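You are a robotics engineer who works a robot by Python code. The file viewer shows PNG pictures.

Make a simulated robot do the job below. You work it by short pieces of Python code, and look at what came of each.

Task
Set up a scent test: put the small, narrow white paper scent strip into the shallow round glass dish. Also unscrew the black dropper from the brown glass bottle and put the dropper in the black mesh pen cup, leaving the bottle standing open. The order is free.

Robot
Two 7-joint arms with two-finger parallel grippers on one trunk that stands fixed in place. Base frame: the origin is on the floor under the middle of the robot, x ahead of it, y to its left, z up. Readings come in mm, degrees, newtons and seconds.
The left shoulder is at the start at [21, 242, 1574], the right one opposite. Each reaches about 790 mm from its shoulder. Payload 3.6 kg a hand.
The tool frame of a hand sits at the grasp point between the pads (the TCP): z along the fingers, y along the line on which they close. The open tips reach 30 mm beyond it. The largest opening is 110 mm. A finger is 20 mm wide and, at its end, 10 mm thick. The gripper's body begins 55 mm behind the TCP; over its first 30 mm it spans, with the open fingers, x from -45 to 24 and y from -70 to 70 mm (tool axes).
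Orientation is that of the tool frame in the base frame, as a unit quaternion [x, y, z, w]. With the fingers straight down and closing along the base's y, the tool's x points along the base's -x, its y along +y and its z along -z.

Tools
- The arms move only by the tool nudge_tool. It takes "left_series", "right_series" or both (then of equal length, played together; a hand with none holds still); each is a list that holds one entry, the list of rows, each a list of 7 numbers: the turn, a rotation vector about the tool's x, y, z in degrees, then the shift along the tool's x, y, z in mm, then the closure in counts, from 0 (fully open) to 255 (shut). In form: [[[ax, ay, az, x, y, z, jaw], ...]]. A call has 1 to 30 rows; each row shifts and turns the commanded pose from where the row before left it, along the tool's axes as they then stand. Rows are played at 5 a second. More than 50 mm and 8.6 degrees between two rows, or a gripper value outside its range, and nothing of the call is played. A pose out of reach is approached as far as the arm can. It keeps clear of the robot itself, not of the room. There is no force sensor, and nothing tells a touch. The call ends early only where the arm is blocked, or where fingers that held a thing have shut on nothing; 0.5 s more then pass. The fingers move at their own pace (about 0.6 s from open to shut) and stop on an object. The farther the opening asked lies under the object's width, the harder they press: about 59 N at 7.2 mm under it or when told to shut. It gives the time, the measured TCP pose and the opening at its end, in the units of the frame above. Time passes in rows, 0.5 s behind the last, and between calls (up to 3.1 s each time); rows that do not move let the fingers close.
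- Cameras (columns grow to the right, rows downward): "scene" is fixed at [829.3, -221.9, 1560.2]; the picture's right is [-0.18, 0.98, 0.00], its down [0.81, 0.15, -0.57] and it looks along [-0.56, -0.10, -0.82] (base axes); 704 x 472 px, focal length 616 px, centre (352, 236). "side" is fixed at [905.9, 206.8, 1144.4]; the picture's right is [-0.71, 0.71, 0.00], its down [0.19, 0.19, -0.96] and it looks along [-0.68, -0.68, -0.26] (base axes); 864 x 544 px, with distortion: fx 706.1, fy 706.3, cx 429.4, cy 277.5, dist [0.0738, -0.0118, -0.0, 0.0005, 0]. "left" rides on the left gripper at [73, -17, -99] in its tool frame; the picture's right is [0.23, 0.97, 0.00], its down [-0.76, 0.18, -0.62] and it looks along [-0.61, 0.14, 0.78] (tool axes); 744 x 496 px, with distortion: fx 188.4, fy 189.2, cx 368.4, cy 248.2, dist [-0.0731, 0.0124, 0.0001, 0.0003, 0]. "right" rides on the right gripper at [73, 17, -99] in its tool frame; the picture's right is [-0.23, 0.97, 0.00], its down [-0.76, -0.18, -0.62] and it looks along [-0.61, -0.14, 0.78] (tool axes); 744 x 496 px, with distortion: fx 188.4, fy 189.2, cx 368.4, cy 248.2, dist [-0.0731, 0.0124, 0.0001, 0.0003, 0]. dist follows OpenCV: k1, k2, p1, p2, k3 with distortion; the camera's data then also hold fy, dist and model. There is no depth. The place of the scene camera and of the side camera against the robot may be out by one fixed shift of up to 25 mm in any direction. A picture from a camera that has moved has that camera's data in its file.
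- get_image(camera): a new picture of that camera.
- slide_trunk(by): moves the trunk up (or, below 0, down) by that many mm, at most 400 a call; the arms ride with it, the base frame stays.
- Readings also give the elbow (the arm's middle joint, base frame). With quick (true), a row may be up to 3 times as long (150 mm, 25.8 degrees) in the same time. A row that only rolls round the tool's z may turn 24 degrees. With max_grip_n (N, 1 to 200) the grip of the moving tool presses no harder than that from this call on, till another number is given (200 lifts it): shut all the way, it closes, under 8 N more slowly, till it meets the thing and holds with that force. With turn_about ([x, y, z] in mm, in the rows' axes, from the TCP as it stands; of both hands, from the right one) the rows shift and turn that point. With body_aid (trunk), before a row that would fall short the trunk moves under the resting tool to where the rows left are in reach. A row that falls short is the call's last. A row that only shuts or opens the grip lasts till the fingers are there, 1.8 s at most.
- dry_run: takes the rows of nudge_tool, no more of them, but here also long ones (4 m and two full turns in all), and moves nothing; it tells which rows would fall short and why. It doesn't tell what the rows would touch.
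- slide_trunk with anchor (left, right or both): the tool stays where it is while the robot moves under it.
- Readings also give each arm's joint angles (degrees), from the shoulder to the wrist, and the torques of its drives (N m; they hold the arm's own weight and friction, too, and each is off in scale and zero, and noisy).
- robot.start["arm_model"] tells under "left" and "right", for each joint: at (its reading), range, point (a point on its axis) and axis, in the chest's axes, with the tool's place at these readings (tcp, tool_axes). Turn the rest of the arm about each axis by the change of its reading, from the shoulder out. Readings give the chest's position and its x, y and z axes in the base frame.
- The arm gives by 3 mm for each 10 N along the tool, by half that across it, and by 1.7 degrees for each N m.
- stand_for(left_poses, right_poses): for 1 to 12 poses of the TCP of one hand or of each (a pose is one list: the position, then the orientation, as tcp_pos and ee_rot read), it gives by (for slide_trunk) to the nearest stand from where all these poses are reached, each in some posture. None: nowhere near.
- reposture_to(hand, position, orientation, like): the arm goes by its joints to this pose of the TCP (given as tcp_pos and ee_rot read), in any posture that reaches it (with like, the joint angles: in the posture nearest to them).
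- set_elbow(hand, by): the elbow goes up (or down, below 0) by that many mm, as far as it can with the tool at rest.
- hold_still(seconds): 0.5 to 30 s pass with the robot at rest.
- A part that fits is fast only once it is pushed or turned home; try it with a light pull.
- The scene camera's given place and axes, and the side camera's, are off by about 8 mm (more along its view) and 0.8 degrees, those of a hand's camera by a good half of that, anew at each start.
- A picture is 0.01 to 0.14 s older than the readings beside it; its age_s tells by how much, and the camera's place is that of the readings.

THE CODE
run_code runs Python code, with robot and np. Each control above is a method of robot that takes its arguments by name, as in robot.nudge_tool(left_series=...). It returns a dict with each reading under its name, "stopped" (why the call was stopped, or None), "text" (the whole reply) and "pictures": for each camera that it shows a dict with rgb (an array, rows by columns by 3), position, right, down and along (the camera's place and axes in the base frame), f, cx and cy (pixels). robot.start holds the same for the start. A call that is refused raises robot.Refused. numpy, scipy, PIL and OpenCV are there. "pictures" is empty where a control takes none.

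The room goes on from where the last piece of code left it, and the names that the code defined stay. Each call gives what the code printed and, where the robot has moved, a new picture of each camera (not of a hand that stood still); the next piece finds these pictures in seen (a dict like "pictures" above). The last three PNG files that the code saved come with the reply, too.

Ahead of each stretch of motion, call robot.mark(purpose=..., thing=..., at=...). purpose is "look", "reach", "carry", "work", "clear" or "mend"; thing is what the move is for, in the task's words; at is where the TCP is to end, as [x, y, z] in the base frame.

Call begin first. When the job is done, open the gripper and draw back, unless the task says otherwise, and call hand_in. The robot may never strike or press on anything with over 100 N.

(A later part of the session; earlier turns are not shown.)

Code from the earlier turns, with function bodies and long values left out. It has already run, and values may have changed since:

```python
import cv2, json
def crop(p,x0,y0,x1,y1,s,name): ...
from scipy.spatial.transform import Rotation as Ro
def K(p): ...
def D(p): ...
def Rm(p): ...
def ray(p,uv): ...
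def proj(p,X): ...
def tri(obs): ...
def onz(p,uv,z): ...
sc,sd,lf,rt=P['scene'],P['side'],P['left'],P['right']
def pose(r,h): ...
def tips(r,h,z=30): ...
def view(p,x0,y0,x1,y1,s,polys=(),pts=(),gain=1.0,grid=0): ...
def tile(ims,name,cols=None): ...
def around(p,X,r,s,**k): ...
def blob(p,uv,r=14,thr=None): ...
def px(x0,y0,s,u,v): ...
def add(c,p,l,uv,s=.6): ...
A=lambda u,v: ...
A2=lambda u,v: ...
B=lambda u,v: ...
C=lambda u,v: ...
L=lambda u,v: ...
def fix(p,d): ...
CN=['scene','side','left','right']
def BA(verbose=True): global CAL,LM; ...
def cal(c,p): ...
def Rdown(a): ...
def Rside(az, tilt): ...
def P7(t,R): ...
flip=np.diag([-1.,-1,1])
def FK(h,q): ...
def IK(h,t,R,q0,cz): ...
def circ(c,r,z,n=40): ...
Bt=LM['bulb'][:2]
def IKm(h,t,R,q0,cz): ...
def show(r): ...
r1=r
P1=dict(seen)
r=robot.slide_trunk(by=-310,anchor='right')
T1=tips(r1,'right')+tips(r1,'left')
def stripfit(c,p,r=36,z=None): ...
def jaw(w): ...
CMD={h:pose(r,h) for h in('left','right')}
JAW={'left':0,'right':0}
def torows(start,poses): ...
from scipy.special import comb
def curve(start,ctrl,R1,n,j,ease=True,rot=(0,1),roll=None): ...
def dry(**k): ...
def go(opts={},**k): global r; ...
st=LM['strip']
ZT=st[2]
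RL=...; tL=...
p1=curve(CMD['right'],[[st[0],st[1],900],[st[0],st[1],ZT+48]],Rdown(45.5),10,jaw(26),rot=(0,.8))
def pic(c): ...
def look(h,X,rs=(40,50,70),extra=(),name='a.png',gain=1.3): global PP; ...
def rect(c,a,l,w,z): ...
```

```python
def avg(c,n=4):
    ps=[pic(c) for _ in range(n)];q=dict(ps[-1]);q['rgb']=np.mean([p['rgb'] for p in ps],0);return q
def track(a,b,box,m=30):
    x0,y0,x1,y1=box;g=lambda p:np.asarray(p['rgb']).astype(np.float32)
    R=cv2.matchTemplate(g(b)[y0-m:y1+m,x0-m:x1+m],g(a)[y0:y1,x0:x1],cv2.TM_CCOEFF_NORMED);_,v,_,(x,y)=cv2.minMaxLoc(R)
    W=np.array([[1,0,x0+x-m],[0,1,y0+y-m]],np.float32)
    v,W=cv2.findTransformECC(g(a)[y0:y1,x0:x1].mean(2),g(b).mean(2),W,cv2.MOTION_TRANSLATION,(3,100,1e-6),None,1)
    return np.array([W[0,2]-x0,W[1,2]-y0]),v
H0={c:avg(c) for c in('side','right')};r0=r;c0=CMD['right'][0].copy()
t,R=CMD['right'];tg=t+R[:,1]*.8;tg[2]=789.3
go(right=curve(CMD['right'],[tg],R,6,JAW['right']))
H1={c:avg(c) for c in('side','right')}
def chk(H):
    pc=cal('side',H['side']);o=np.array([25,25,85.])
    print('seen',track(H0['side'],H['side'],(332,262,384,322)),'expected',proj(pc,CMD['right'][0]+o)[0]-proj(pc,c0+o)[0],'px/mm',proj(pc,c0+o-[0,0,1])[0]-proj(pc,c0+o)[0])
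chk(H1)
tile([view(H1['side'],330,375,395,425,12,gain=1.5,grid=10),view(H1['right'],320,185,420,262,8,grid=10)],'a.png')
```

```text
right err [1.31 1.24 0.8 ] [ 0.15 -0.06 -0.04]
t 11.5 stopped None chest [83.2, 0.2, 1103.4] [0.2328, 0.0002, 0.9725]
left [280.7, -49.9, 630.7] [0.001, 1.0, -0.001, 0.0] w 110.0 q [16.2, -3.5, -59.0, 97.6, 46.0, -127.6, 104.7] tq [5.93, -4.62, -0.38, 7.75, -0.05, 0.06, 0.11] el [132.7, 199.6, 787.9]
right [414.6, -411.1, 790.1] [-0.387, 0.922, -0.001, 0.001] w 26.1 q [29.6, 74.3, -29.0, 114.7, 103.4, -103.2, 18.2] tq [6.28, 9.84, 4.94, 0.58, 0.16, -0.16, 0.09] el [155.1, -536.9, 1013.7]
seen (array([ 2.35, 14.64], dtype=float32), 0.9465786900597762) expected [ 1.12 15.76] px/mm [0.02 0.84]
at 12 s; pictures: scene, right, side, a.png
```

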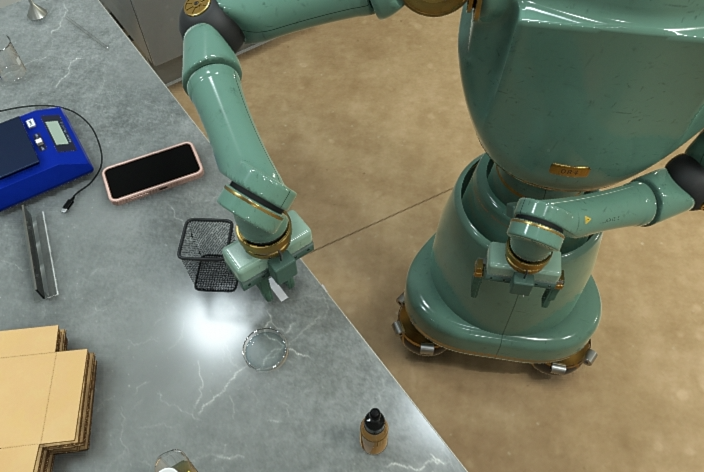

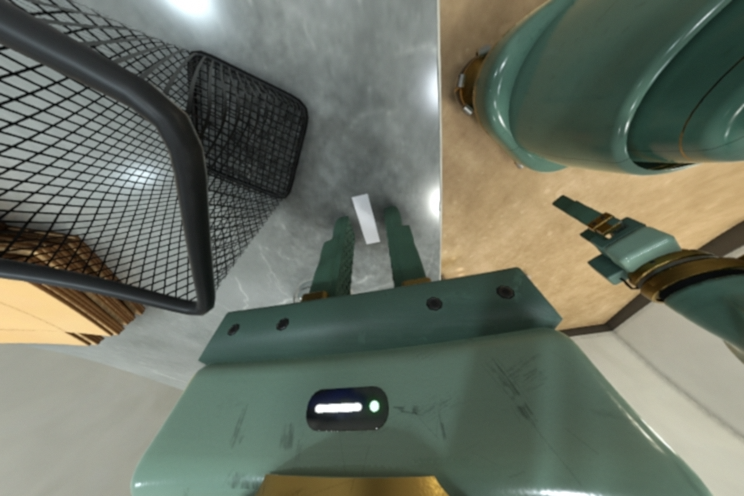

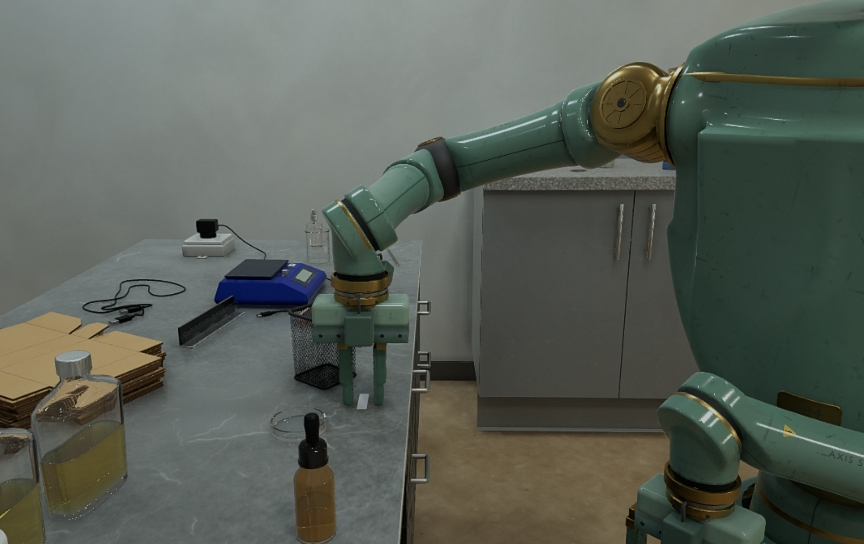

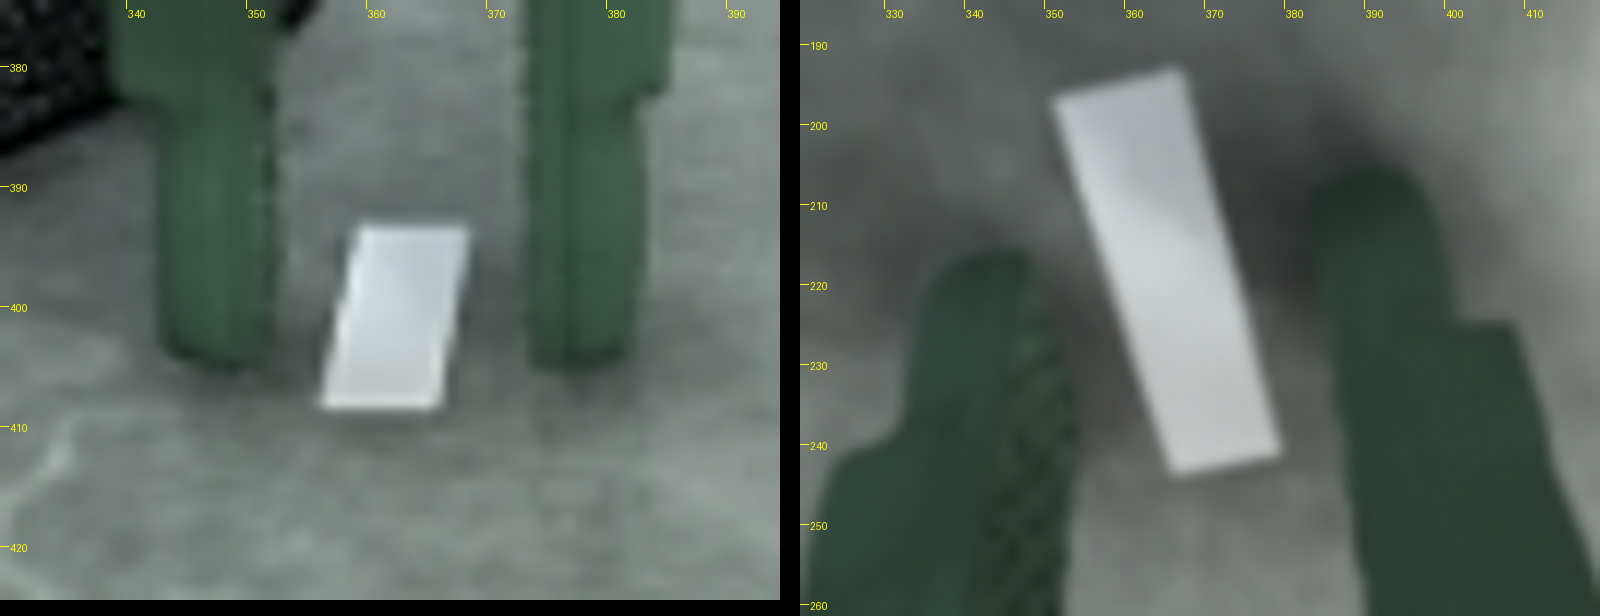

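```python
def stay(h,j,n=1): return [(CMD[h][0],CMD[h][1],j)]*n
go(dict(max_grip_n=7),right=stay('right',255))
H2={c:avg(c) for c in('side','right')};chk(H2)
tile([view(H2['side'],330,375,395,425,12,gain=1.5,grid=10),view(H2['right'],320,185,420,262,8,grid=10)],'a.png')
```

```text
right err [0.91 1.04 0.8 ] [ 0.    0.   -0.04]
t 12.9 stopped None chest [82.9, 0.1, 1103.3] [0.2326, 0.0001, 0.9726]
left [280.5, -49.9, 630.7] [0.001, 1.0, -0.001, 0.0] w 110.0 q [16.2, -3.5, -59.0, 97.6, 46.0, -127.6, 104.7] tq [5.55, -5.12, -0.19, 7.9, -0.05, -0.02, 0.15] el [132.7, 199.6, 787.9]
right [414.2, -411.3, 790.1] [-0.387, 0.922, 0.0, 0.0] w 12.6 q [29.7, 74.3, -29.1, 114.7, 103.5, -103.4, 18.3] tq [6.16, 10.27, 5.89, 0.87, 0.02, 0.23, 0.12] el [155.1, -536.9, 1013.7]
seen (array([ 2.37, 14.61], dtype=float32), 0.9441404722995741) expected [ 1.12 15.76] px/mm [0.02 0.84]
at 13 s; pictures: scene, right, side, a.png
```

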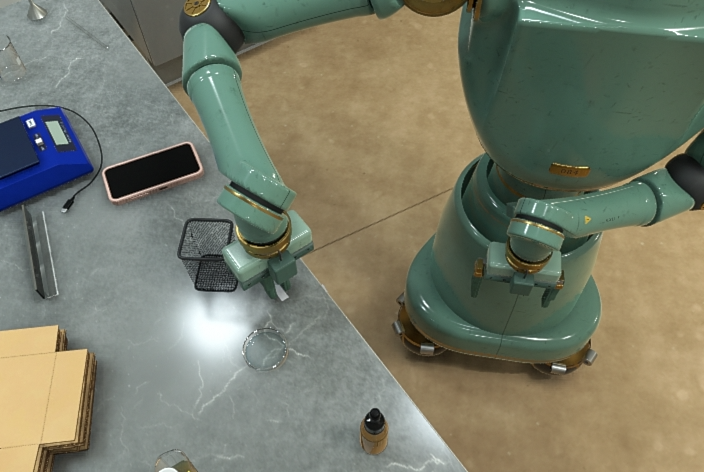

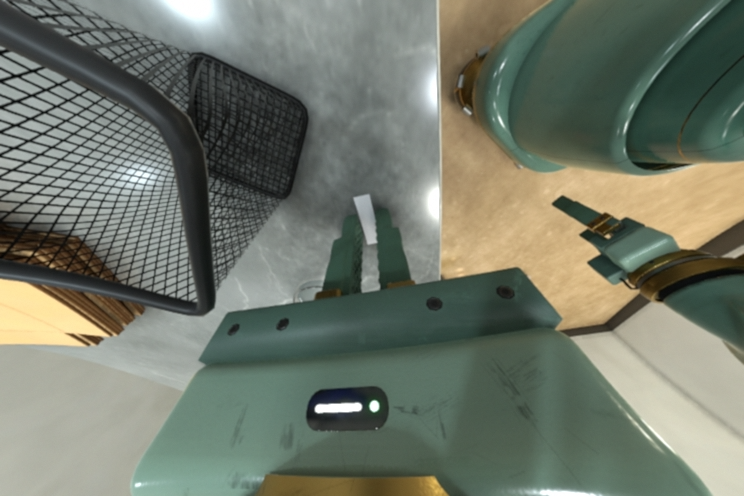

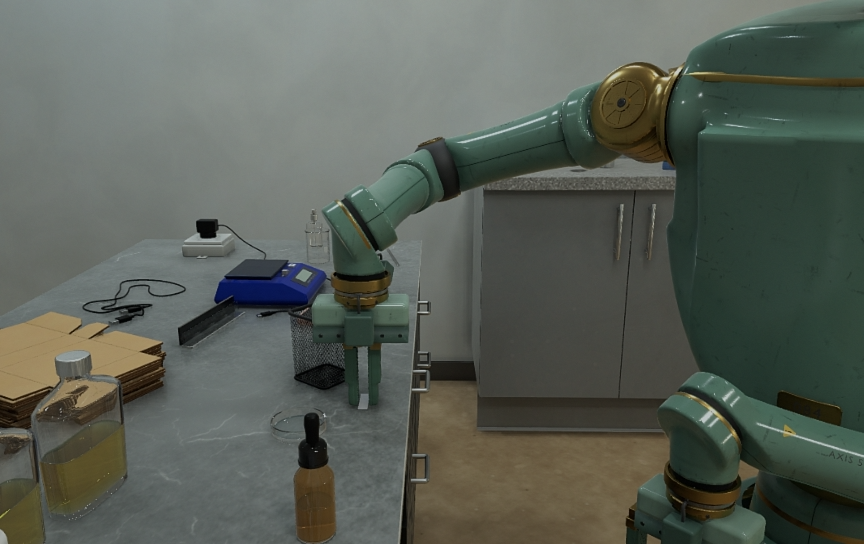

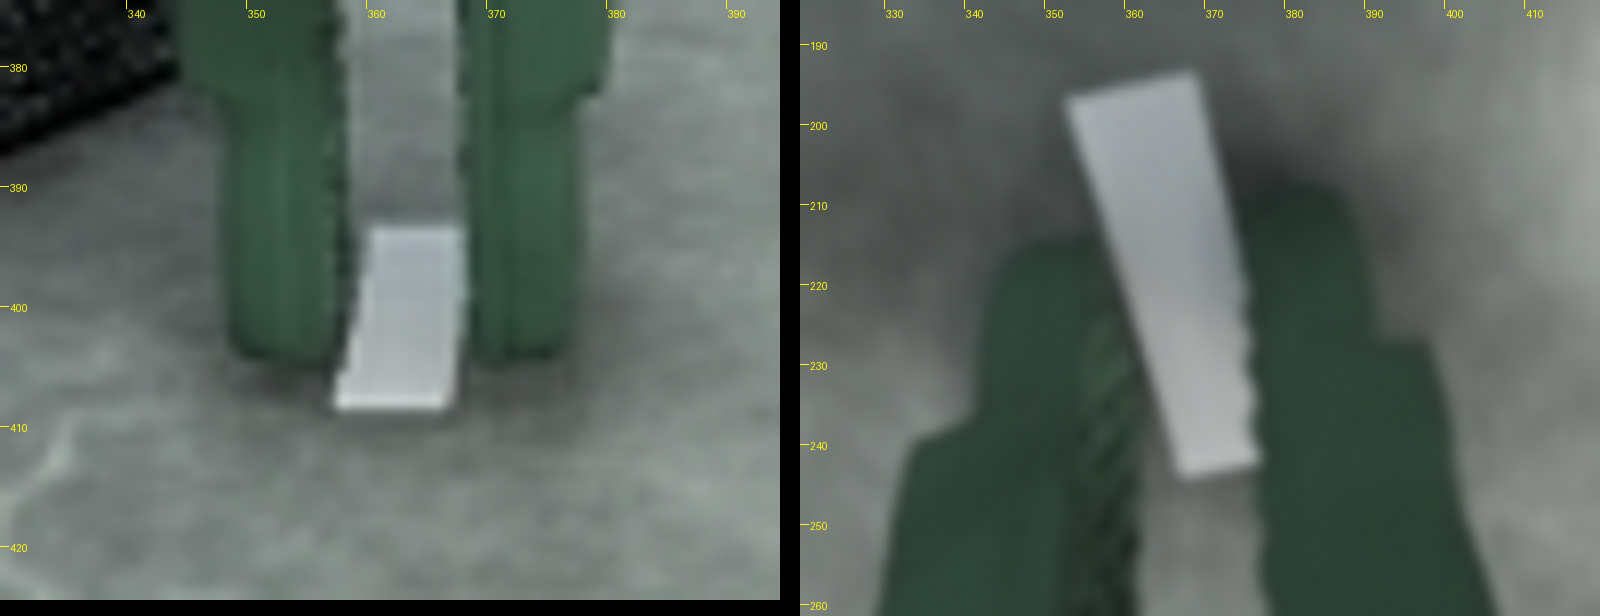

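```python
scc,sdc=cal('scene',sc),cal('side',sd)
dish=(onz(scc,px(160,200,4,420,595),ZT+14.5)*2+onz(sdc,px(240,280,4,234,562),ZT+14.5))/3;print(dish)
robot.mark(purpose='carry',thing='white paper scent strip',at=[dish[0],dish[1],ZT+34])
t,R=CMD['right']
go(right=curve(CMD['right'],[t+[0,0,50],[dish[0]-15,dish[1],ZT+75],[dish[0]-.5,dish[1]-.5,ZT+50]],R,12,255))
dp=[circ(dish,30,ZT+14.5)]
look('right',np.r_[dish[:2],ZT+15],extra=dp)
```

```text
[ 514.37 -403.03  774.6 ]
right err [ 0.63  0.03 -0.9 ] [-0.11 -0.04 -0.04]
t 15.9 stopped None chest [83.5, -0.2, 1103.3] [0.2331, -0.0002, 0.9725]
left [280.7, -48.7, 631.4] [0.001, 1.0, -0.001, 0.0] w 110.0 q [16.2, -3.5, -59.0, 97.6, 46.0, -127.7, 104.7] tq [5.68, -4.79, -0.36, 8.05, -0.02, 0.0, 0.15] el [132.7, 199.6, 787.9]
right [514.5, -403.5, 809.2] [-0.387, 0.922, 0.001, 0.0] w 12.5 q [52.6, 56.0, -36.3, 93.7, 107.1, -122.8, 19.8] tq [11.83, 8.53, 7.42, 2.65, 0.03, 0.12, 0.14] el [238.8, -492.4, 967.5]
at 16 s; pictures: scene, right, side, a.png
```

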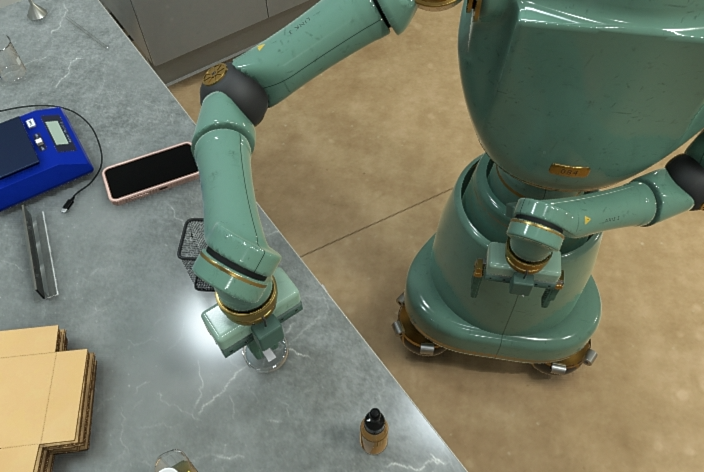

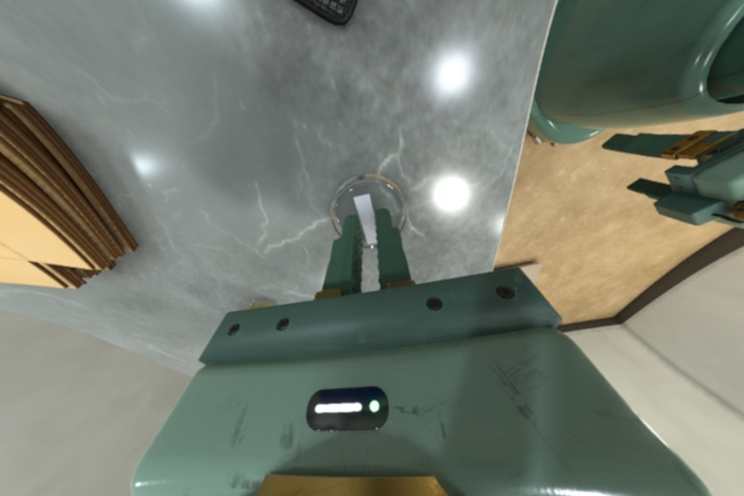

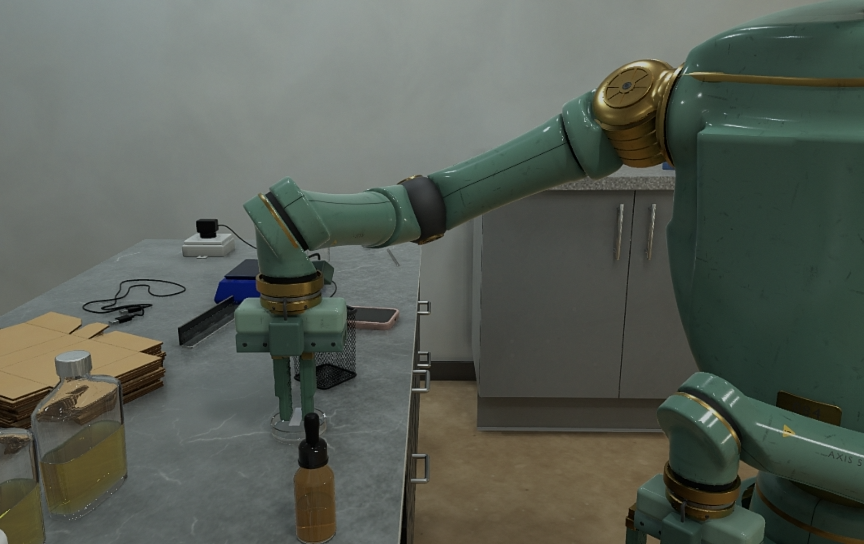

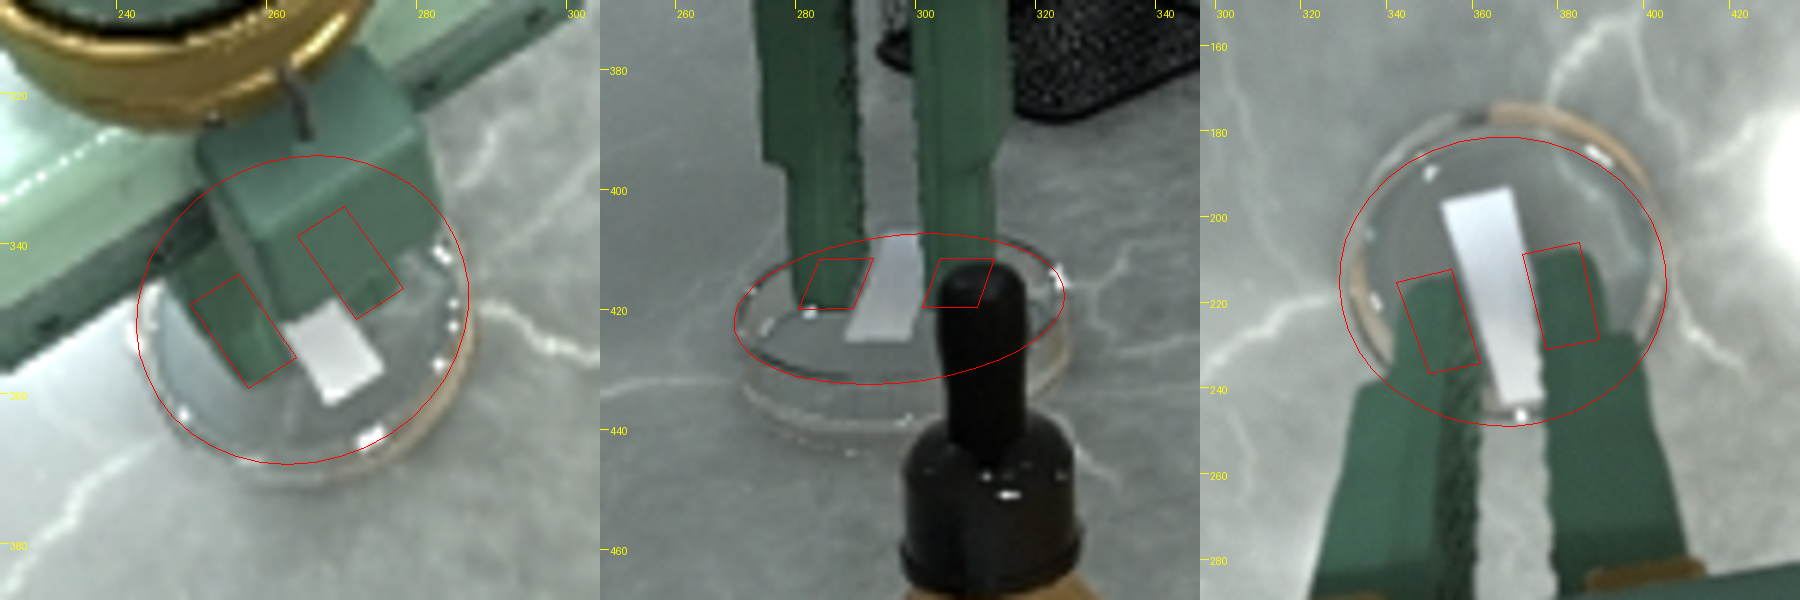

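```python
t,R=CMD['right']
go(right=curve(CMD['right'],[[t[0],t[1],ZT+34]],R,5,255))
robot.mark(purpose='clear',thing='white paper scent strip',at=[t[0],t[1],ZT+34])
go(right=stay('right',jaw(21)))
look('right',np.r_[dish[:2],ZT+15])
```

```text
right err [ 0.33  0.63 -0.6 ] [ 0.15 -0.06 -0.04]
t 17.1 stopped None chest [83.2, -0.1, 1103.4] [0.2328, -0.0001, 0.9725]
left [280.6, -48.7, 631.5] [0.001, 1.0, -0.001, 0.0] w 110.0 q [16.2, -3.5, -59.0, 97.6, 46.0, -127.6, 104.7] tq [5.88, -4.8, -0.36, 7.74, -0.07, 0.03, 0.13] el [132.7, 199.6, 787.9]
right [514.2, -402.9, 793.5] [-0.387, 0.922, -0.001, 0.001] w 12.5 q [50.7, 55.1, -35.9, 92.9, 104.1, -120.3, 17.8] tq [10.68, 7.8, 6.02, 2.34, 0.3, 0.15, 0.19] el [237.6, -487.7, 959.5]
right err [ 0.53  0.53 -0.6 ] [ 0.    0.   -0.04]
t 17.7 stopped None chest [83.1, 0.0, 1103.3] [0.2327, 0.0, 0.9725]
left [280.5, -48.6, 631.4] [0.001, 1.0, -0.001, 0.0] w 110.0 q [16.2, -3.5, -59.0, 97.6, 46.0, -127.6, 104.7] tq [5.21, -4.92, -0.33, 8.04, -0.02, -0.03, 0.13] el [132.7, 199.6, 787.9]
right [514.4, -403.0, 793.5] [-0.387, 0.922, 0.0, 0.0] w 21.7 q [50.8, 55.0, -36.0, 92.7, 104.2, -120.4, 17.7] tq [11.24, 7.21, 6.19, 1.69, 0.09, 0.14, 0.12] el [237.6, -487.7, 959.5]
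at 19 s; pictures: scene, right, side, a.png
```

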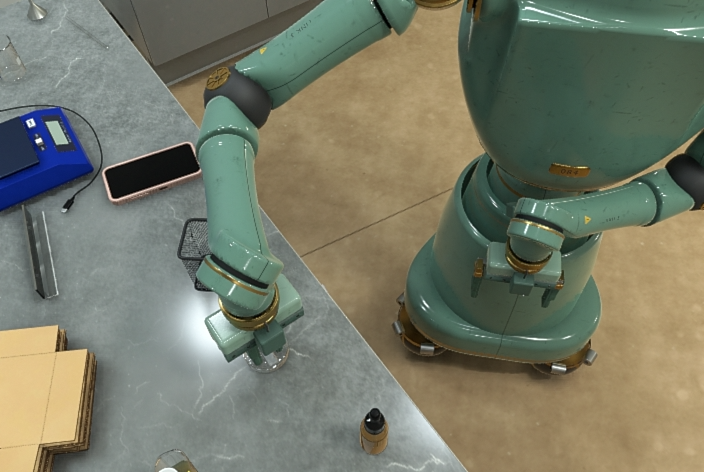

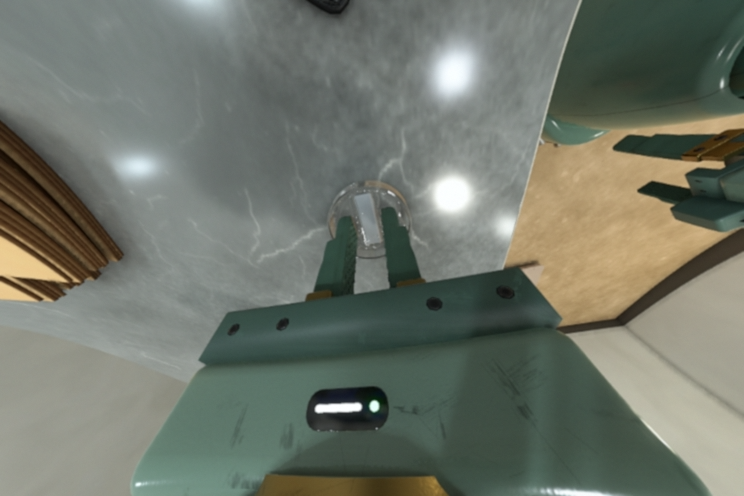

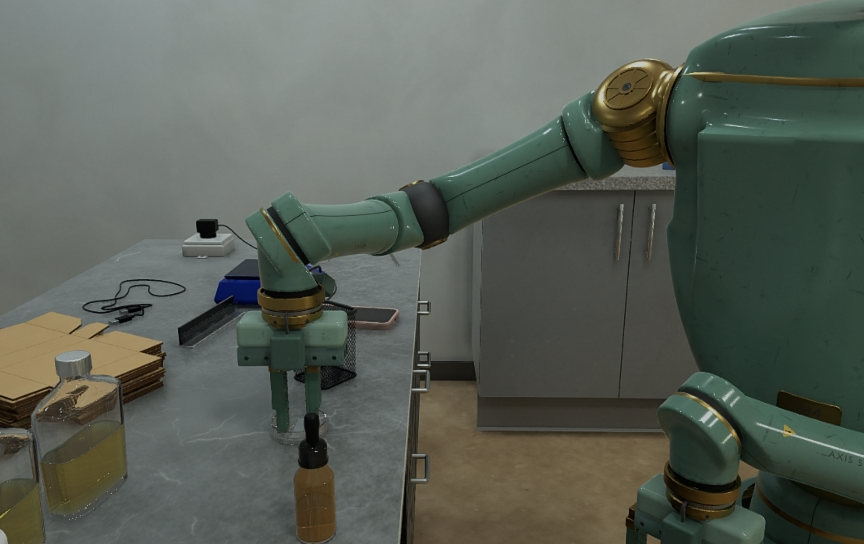

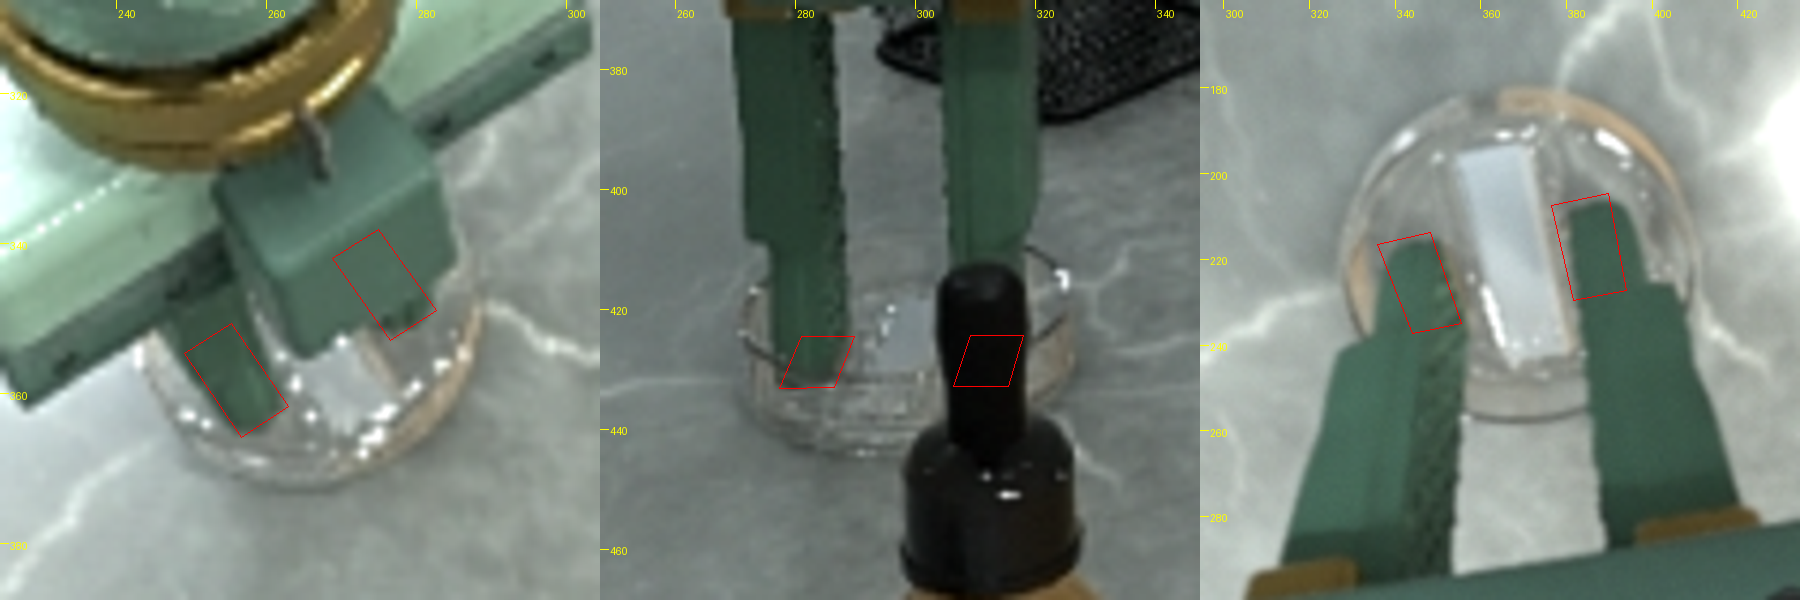

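```python
from scipy.ndimage import map_coordinates
Bt=LM['bulb'][:2].copy()
def bpoly(B,dz=0): return [circ(B,q,ZT+z) for q,z in((16.6,1.5),(16.6,56),(12.2,68.5+dz),(11.5,84+dz),(6,107+dz))]
A0={c:avg(c) for c in('scene','side')}
tile([view(cal('side',A0['side']),260,395,350,544,6,polys=bpoly(Bt),gain=1.7),view(cal('scene',A0['scene']),345,395,405,465,12,polys=bpoly(Bt),gain=1.3)],'a.png')
RL=Rside(-45,20)@flip;tL=np.r_[Bt,ZT+30]-RL[:,2]*14
t,R=CMD['right']
pr=[(t+[0,0,z],R,JAW['right']) for z in(2,6,12,20)]
pr+=curve(pr[-1][:2],[[t[0],t[1],960],[Bt[0]-15,Bt[1]-27,955],[Bt[0],Bt[1],915]],Rdown(-80),21,jaw(44))
pl=curve(CMD['left'],[[330,-40,790],tL-RL[:,2]*200,tL-RL[:,2]*55],RL,25,jaw(66),rot=(0,.8))
print(dry(left=pl,right=pr))
for a,b in zip(pl,pr):
    tp=a[0]+a[1][:,2]*30;print(tp.round(),round(.707*(tp[0]-tp[1])),'| R',round(np.linalg.norm(b[0][:2]-Bt)),round(b[0][2]-30-ZT))
g=np.r_[Bt,ZT+100]
print(dry(left=pl[4::5]+[(tL,RL,100)]*6,right=pr[4::5]+[(g,Rdown(a),100) for a in(-80,0,80,160,220,240)]))
```

```text
every row is in reach
[283. -50. 607.] 236 | R 187 6
[287. -50. 616.] 239 | R 187 10
[292. -50. 627.] 242 | R 187 16
[299. -51. 639.] 247 | R 187 24
[307. -52. 654.] 254 | R 187 29
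[316. -54. 669.] 262 | R 187 37
[327. -57. 686.] 271 | R 186 46
[340. -60. 703.] 283 | R 184 57
[354. -65. 720.] 297 | R 181 70
[370. -71. 737.] 312 | R 177 83
[387. -79. 753.] 329 | R 170 97
[405. -87. 768.] 348 | R 160 110
[424. -97. 782.] 368 | R 148 122
[ 443. -108.  793.] 389 | R 134 132
[ 462. -119.  802.] 411 | R 119 140
[ 480. -132.  810.] 432 | R 102 145
[ 497. -144.  815.] 454 | R 86 148
[ 514. -157.  818.] 474 | R 70 149
[ 528. -168.  818.] 493 | R 54 148
[ 542. -179.  817.] 510 | R 40 146
[ 553. -189.  814.] 525 | R 28 143
[ 563. -198.  811.] 538 | R 17 138
[ 571. -205.  808.] 549 | R 9 133
[ 577. -211.  806.] 557 | R 3 129
[ 582. -215.  803.] 563 | R 0 125
every row is in reach
at 26 s; pictures: scene, side, a.png
```

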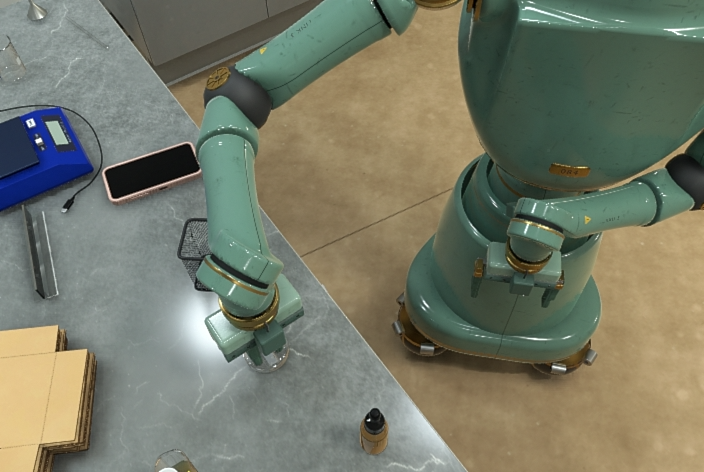

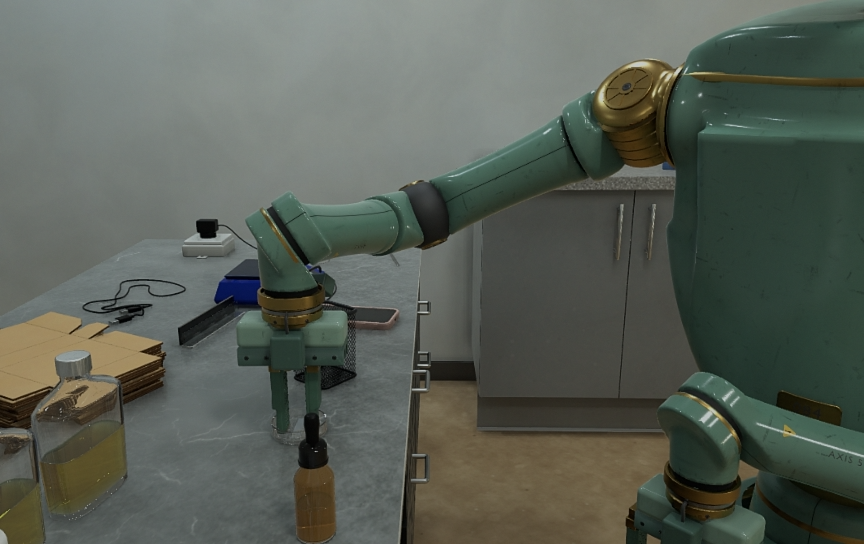

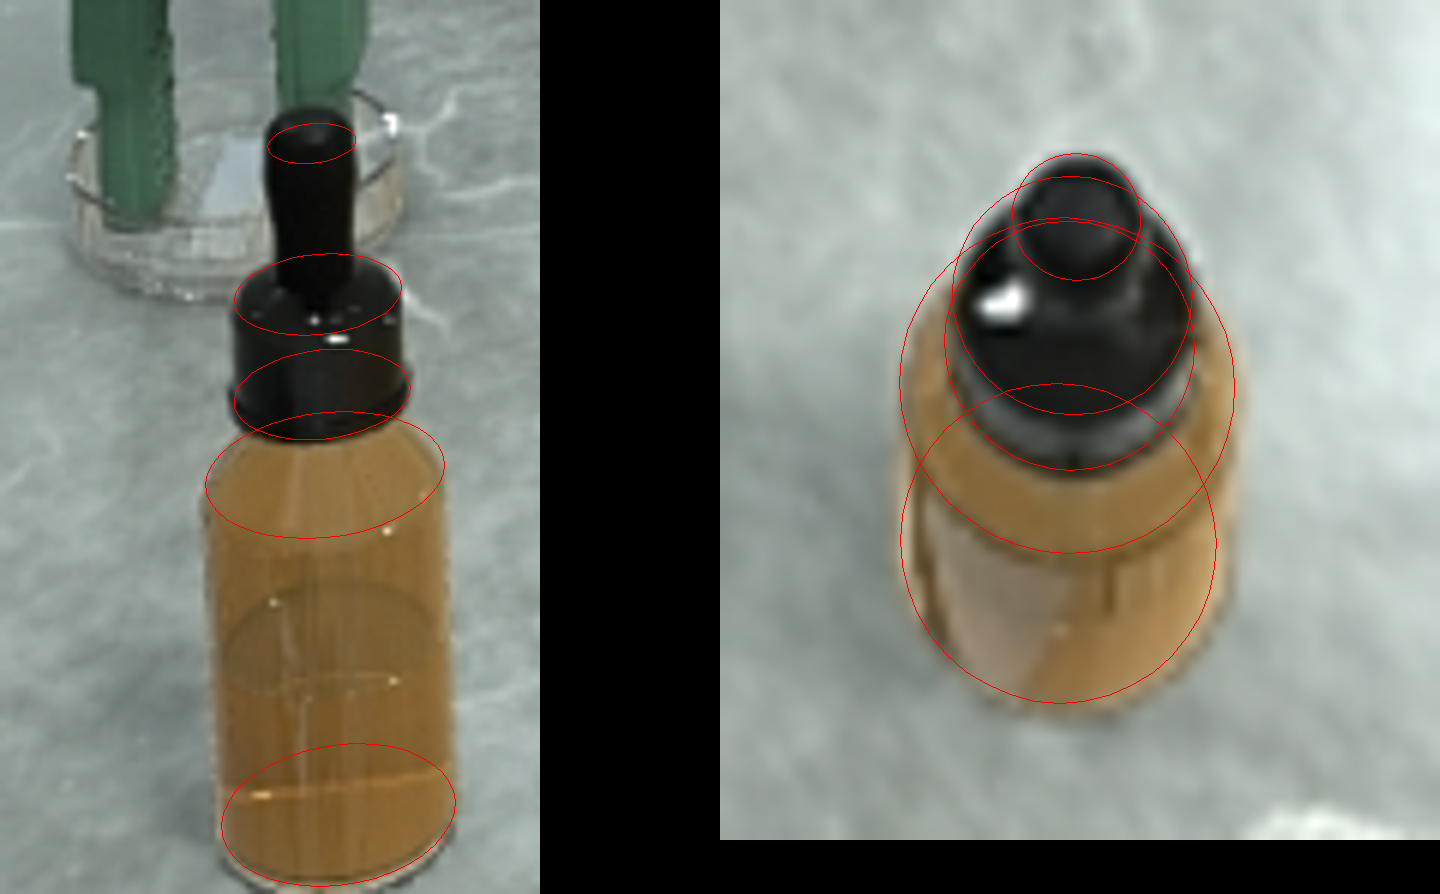

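```python
pr=[(a,b,jaw(21) if i<6 else j) for i,(a,b,j) in enumerate(pr)]
robot.mark(purpose='reach',thing='brown glass bottle and its black dropper',at=[float(v) for v in pr[-1][0]])
go(dict(max_grip_n=50),left=pl,right=pr)
Bt=np.array([608.1,-241.0])
def look4(name='a.png',dz=0,g=1.5):
    global PP
    PP={c:avg(c,3) for c in CN};X=np.r_[Bt,ZT+70];po=tips(r,'left')+tips(r,'right')+bpoly(Bt,dz)
    tile([around(cal(c,PP[c]),X,q,350/q,polys=po,grid=20,gain=g) for c,q in zip(CN,(60,100,100,70))],name,2)
look4()
```

```text
left err [-1.2   0.45 -1.9 ] [-0.16  0.19 -0.02]
right err [ 0.85  1.79 -2.2 ] [ 0.1  -0.24  0.02]
t 32.8 stopped None chest [83.5, -0.2, 1103.7] [0.2329, -0.0001, 0.9725]
left [560.6, -194.9, 811.8] [0.313, 0.758, -0.218, 0.529] w 66.1 q [61.1, -2.0, -78.5, 77.2, 4.5, -41.5, 68.0] tq [17.31, -3.02, 5.21, 6.39, -0.62, 0.23, 0.16] el [339.6, 201.1, 893.6]
right [608.5, -239.4, 912.8] [0.643, 0.766, -0.002, 0.001] w 44.2 q [94.4, 35.7, -74.0, 77.5, 122.9, -122.7, 162.5] tq [17.93, 1.54, 7.4, 0.85, 0.15, 0.04, 0.15] el [371.3, -401.4, 1064.2]
at 34 s; pictures: scene, right, left, side, a.png
```

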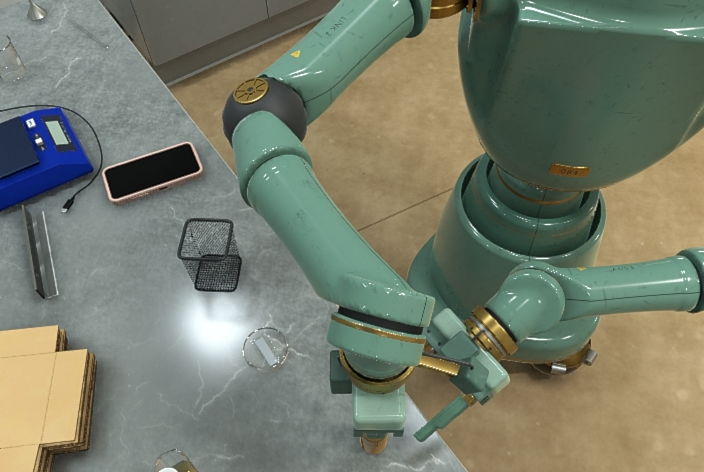

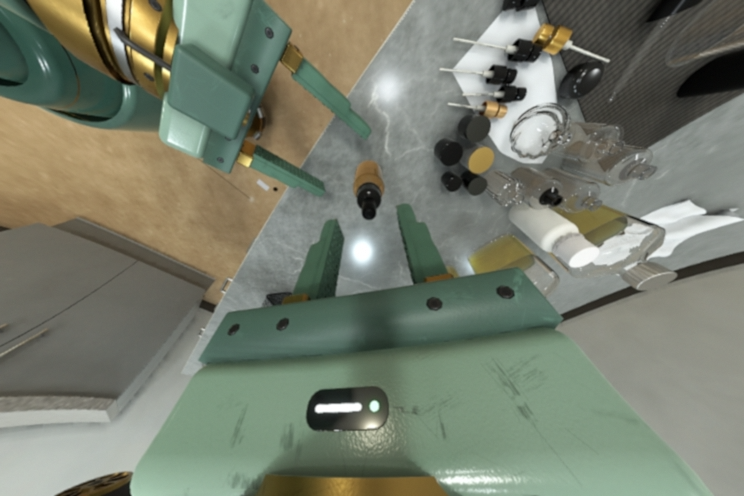

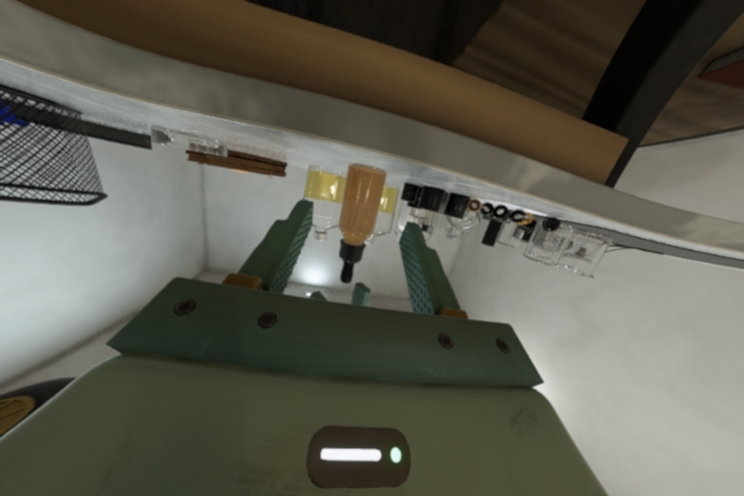

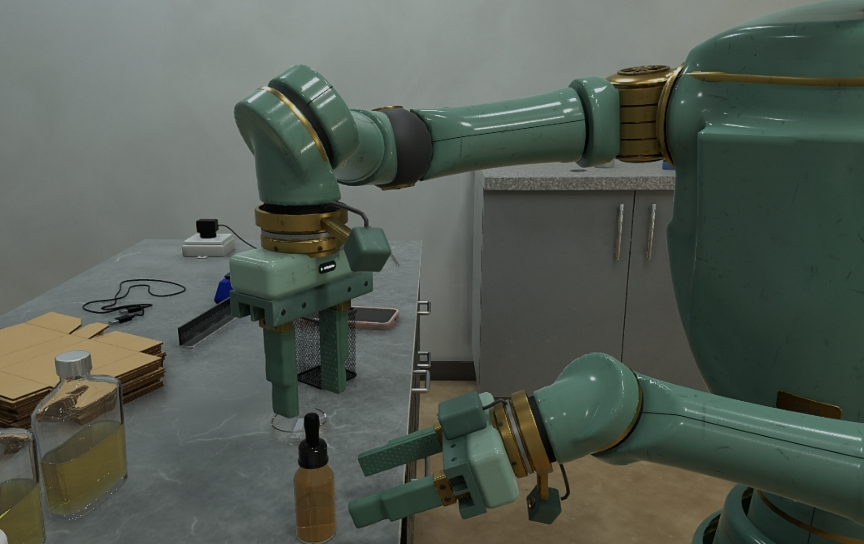

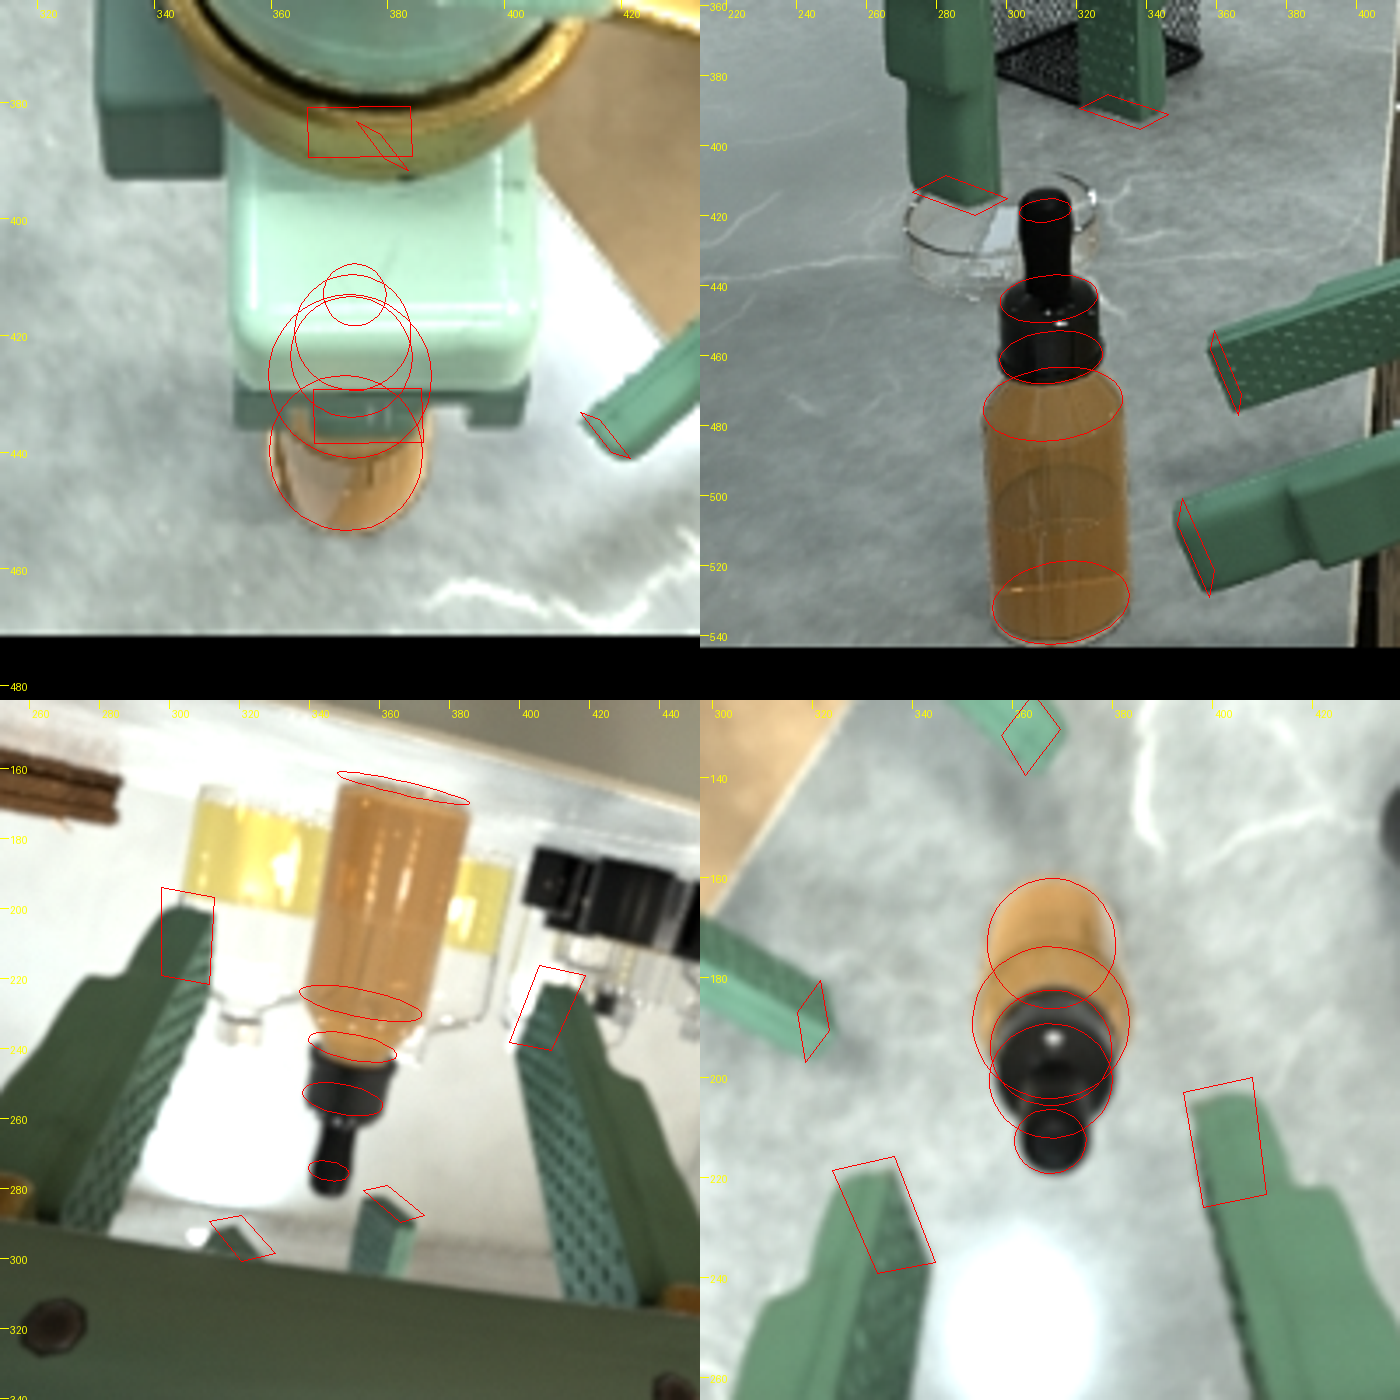

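```python
tL=np.r_[Bt,ZT+30]-RL[:,2]*14
robot.mark(purpose='reach',thing='brown glass bottle and its black dropper',at=[Bt[0],Bt[1],ZT+101])
go(left=curve(CMD['left'],[tL],RL,7,jaw(48)),right=curve(CMD['right'],[np.r_[Bt+[0,-.3],ZT+101]],Rdown(-80),7,jaw(36)))
look4()
tile([view(PP['side'],270,390,380,544,5,gain=1.8,grid=10),view(PP['left'],310,160,410,314,5,grid=10),view(PP['right'],315,165,425,285,6,grid=10,gain=1.3)],'b.png')
```

```text
left err [ 0.5   0.6  -1.79] [-0.03  0.25 -0.1 ]
right err [-1.3  1.   0.1] [ 0.1  -0.24 -0.14]
t 35.8 stopped None chest [83.5, -0.1, 1103.7] [0.2328, -0.0001, 0.9725]
left [599.3, -231.1, 793.1] [0.313, 0.758, -0.219, 0.528] w 46.8 q [63.8, -12.7, -78.1, 54.8, -0.4, -28.3, 66.7] tq [18.41, -3.85, 4.28, 6.59, -0.43, 0.19, 0.16] el [336.9, 144.4, 912.6]
right [606.8, -240.3, 861.2] [0.642, 0.767, -0.002, 0.001] w 35.6 q [88.2, 35.4, -73.4, 76.7, 115.0, -116.2, 157.7] tq [17.27, 2.12, 7.53, 1.13, 0.15, 0.06, 0.16] el [366.6, -400.1, 1036.1]
at 36 s; pictures: scene, right, left, side, a.png, b.png
```

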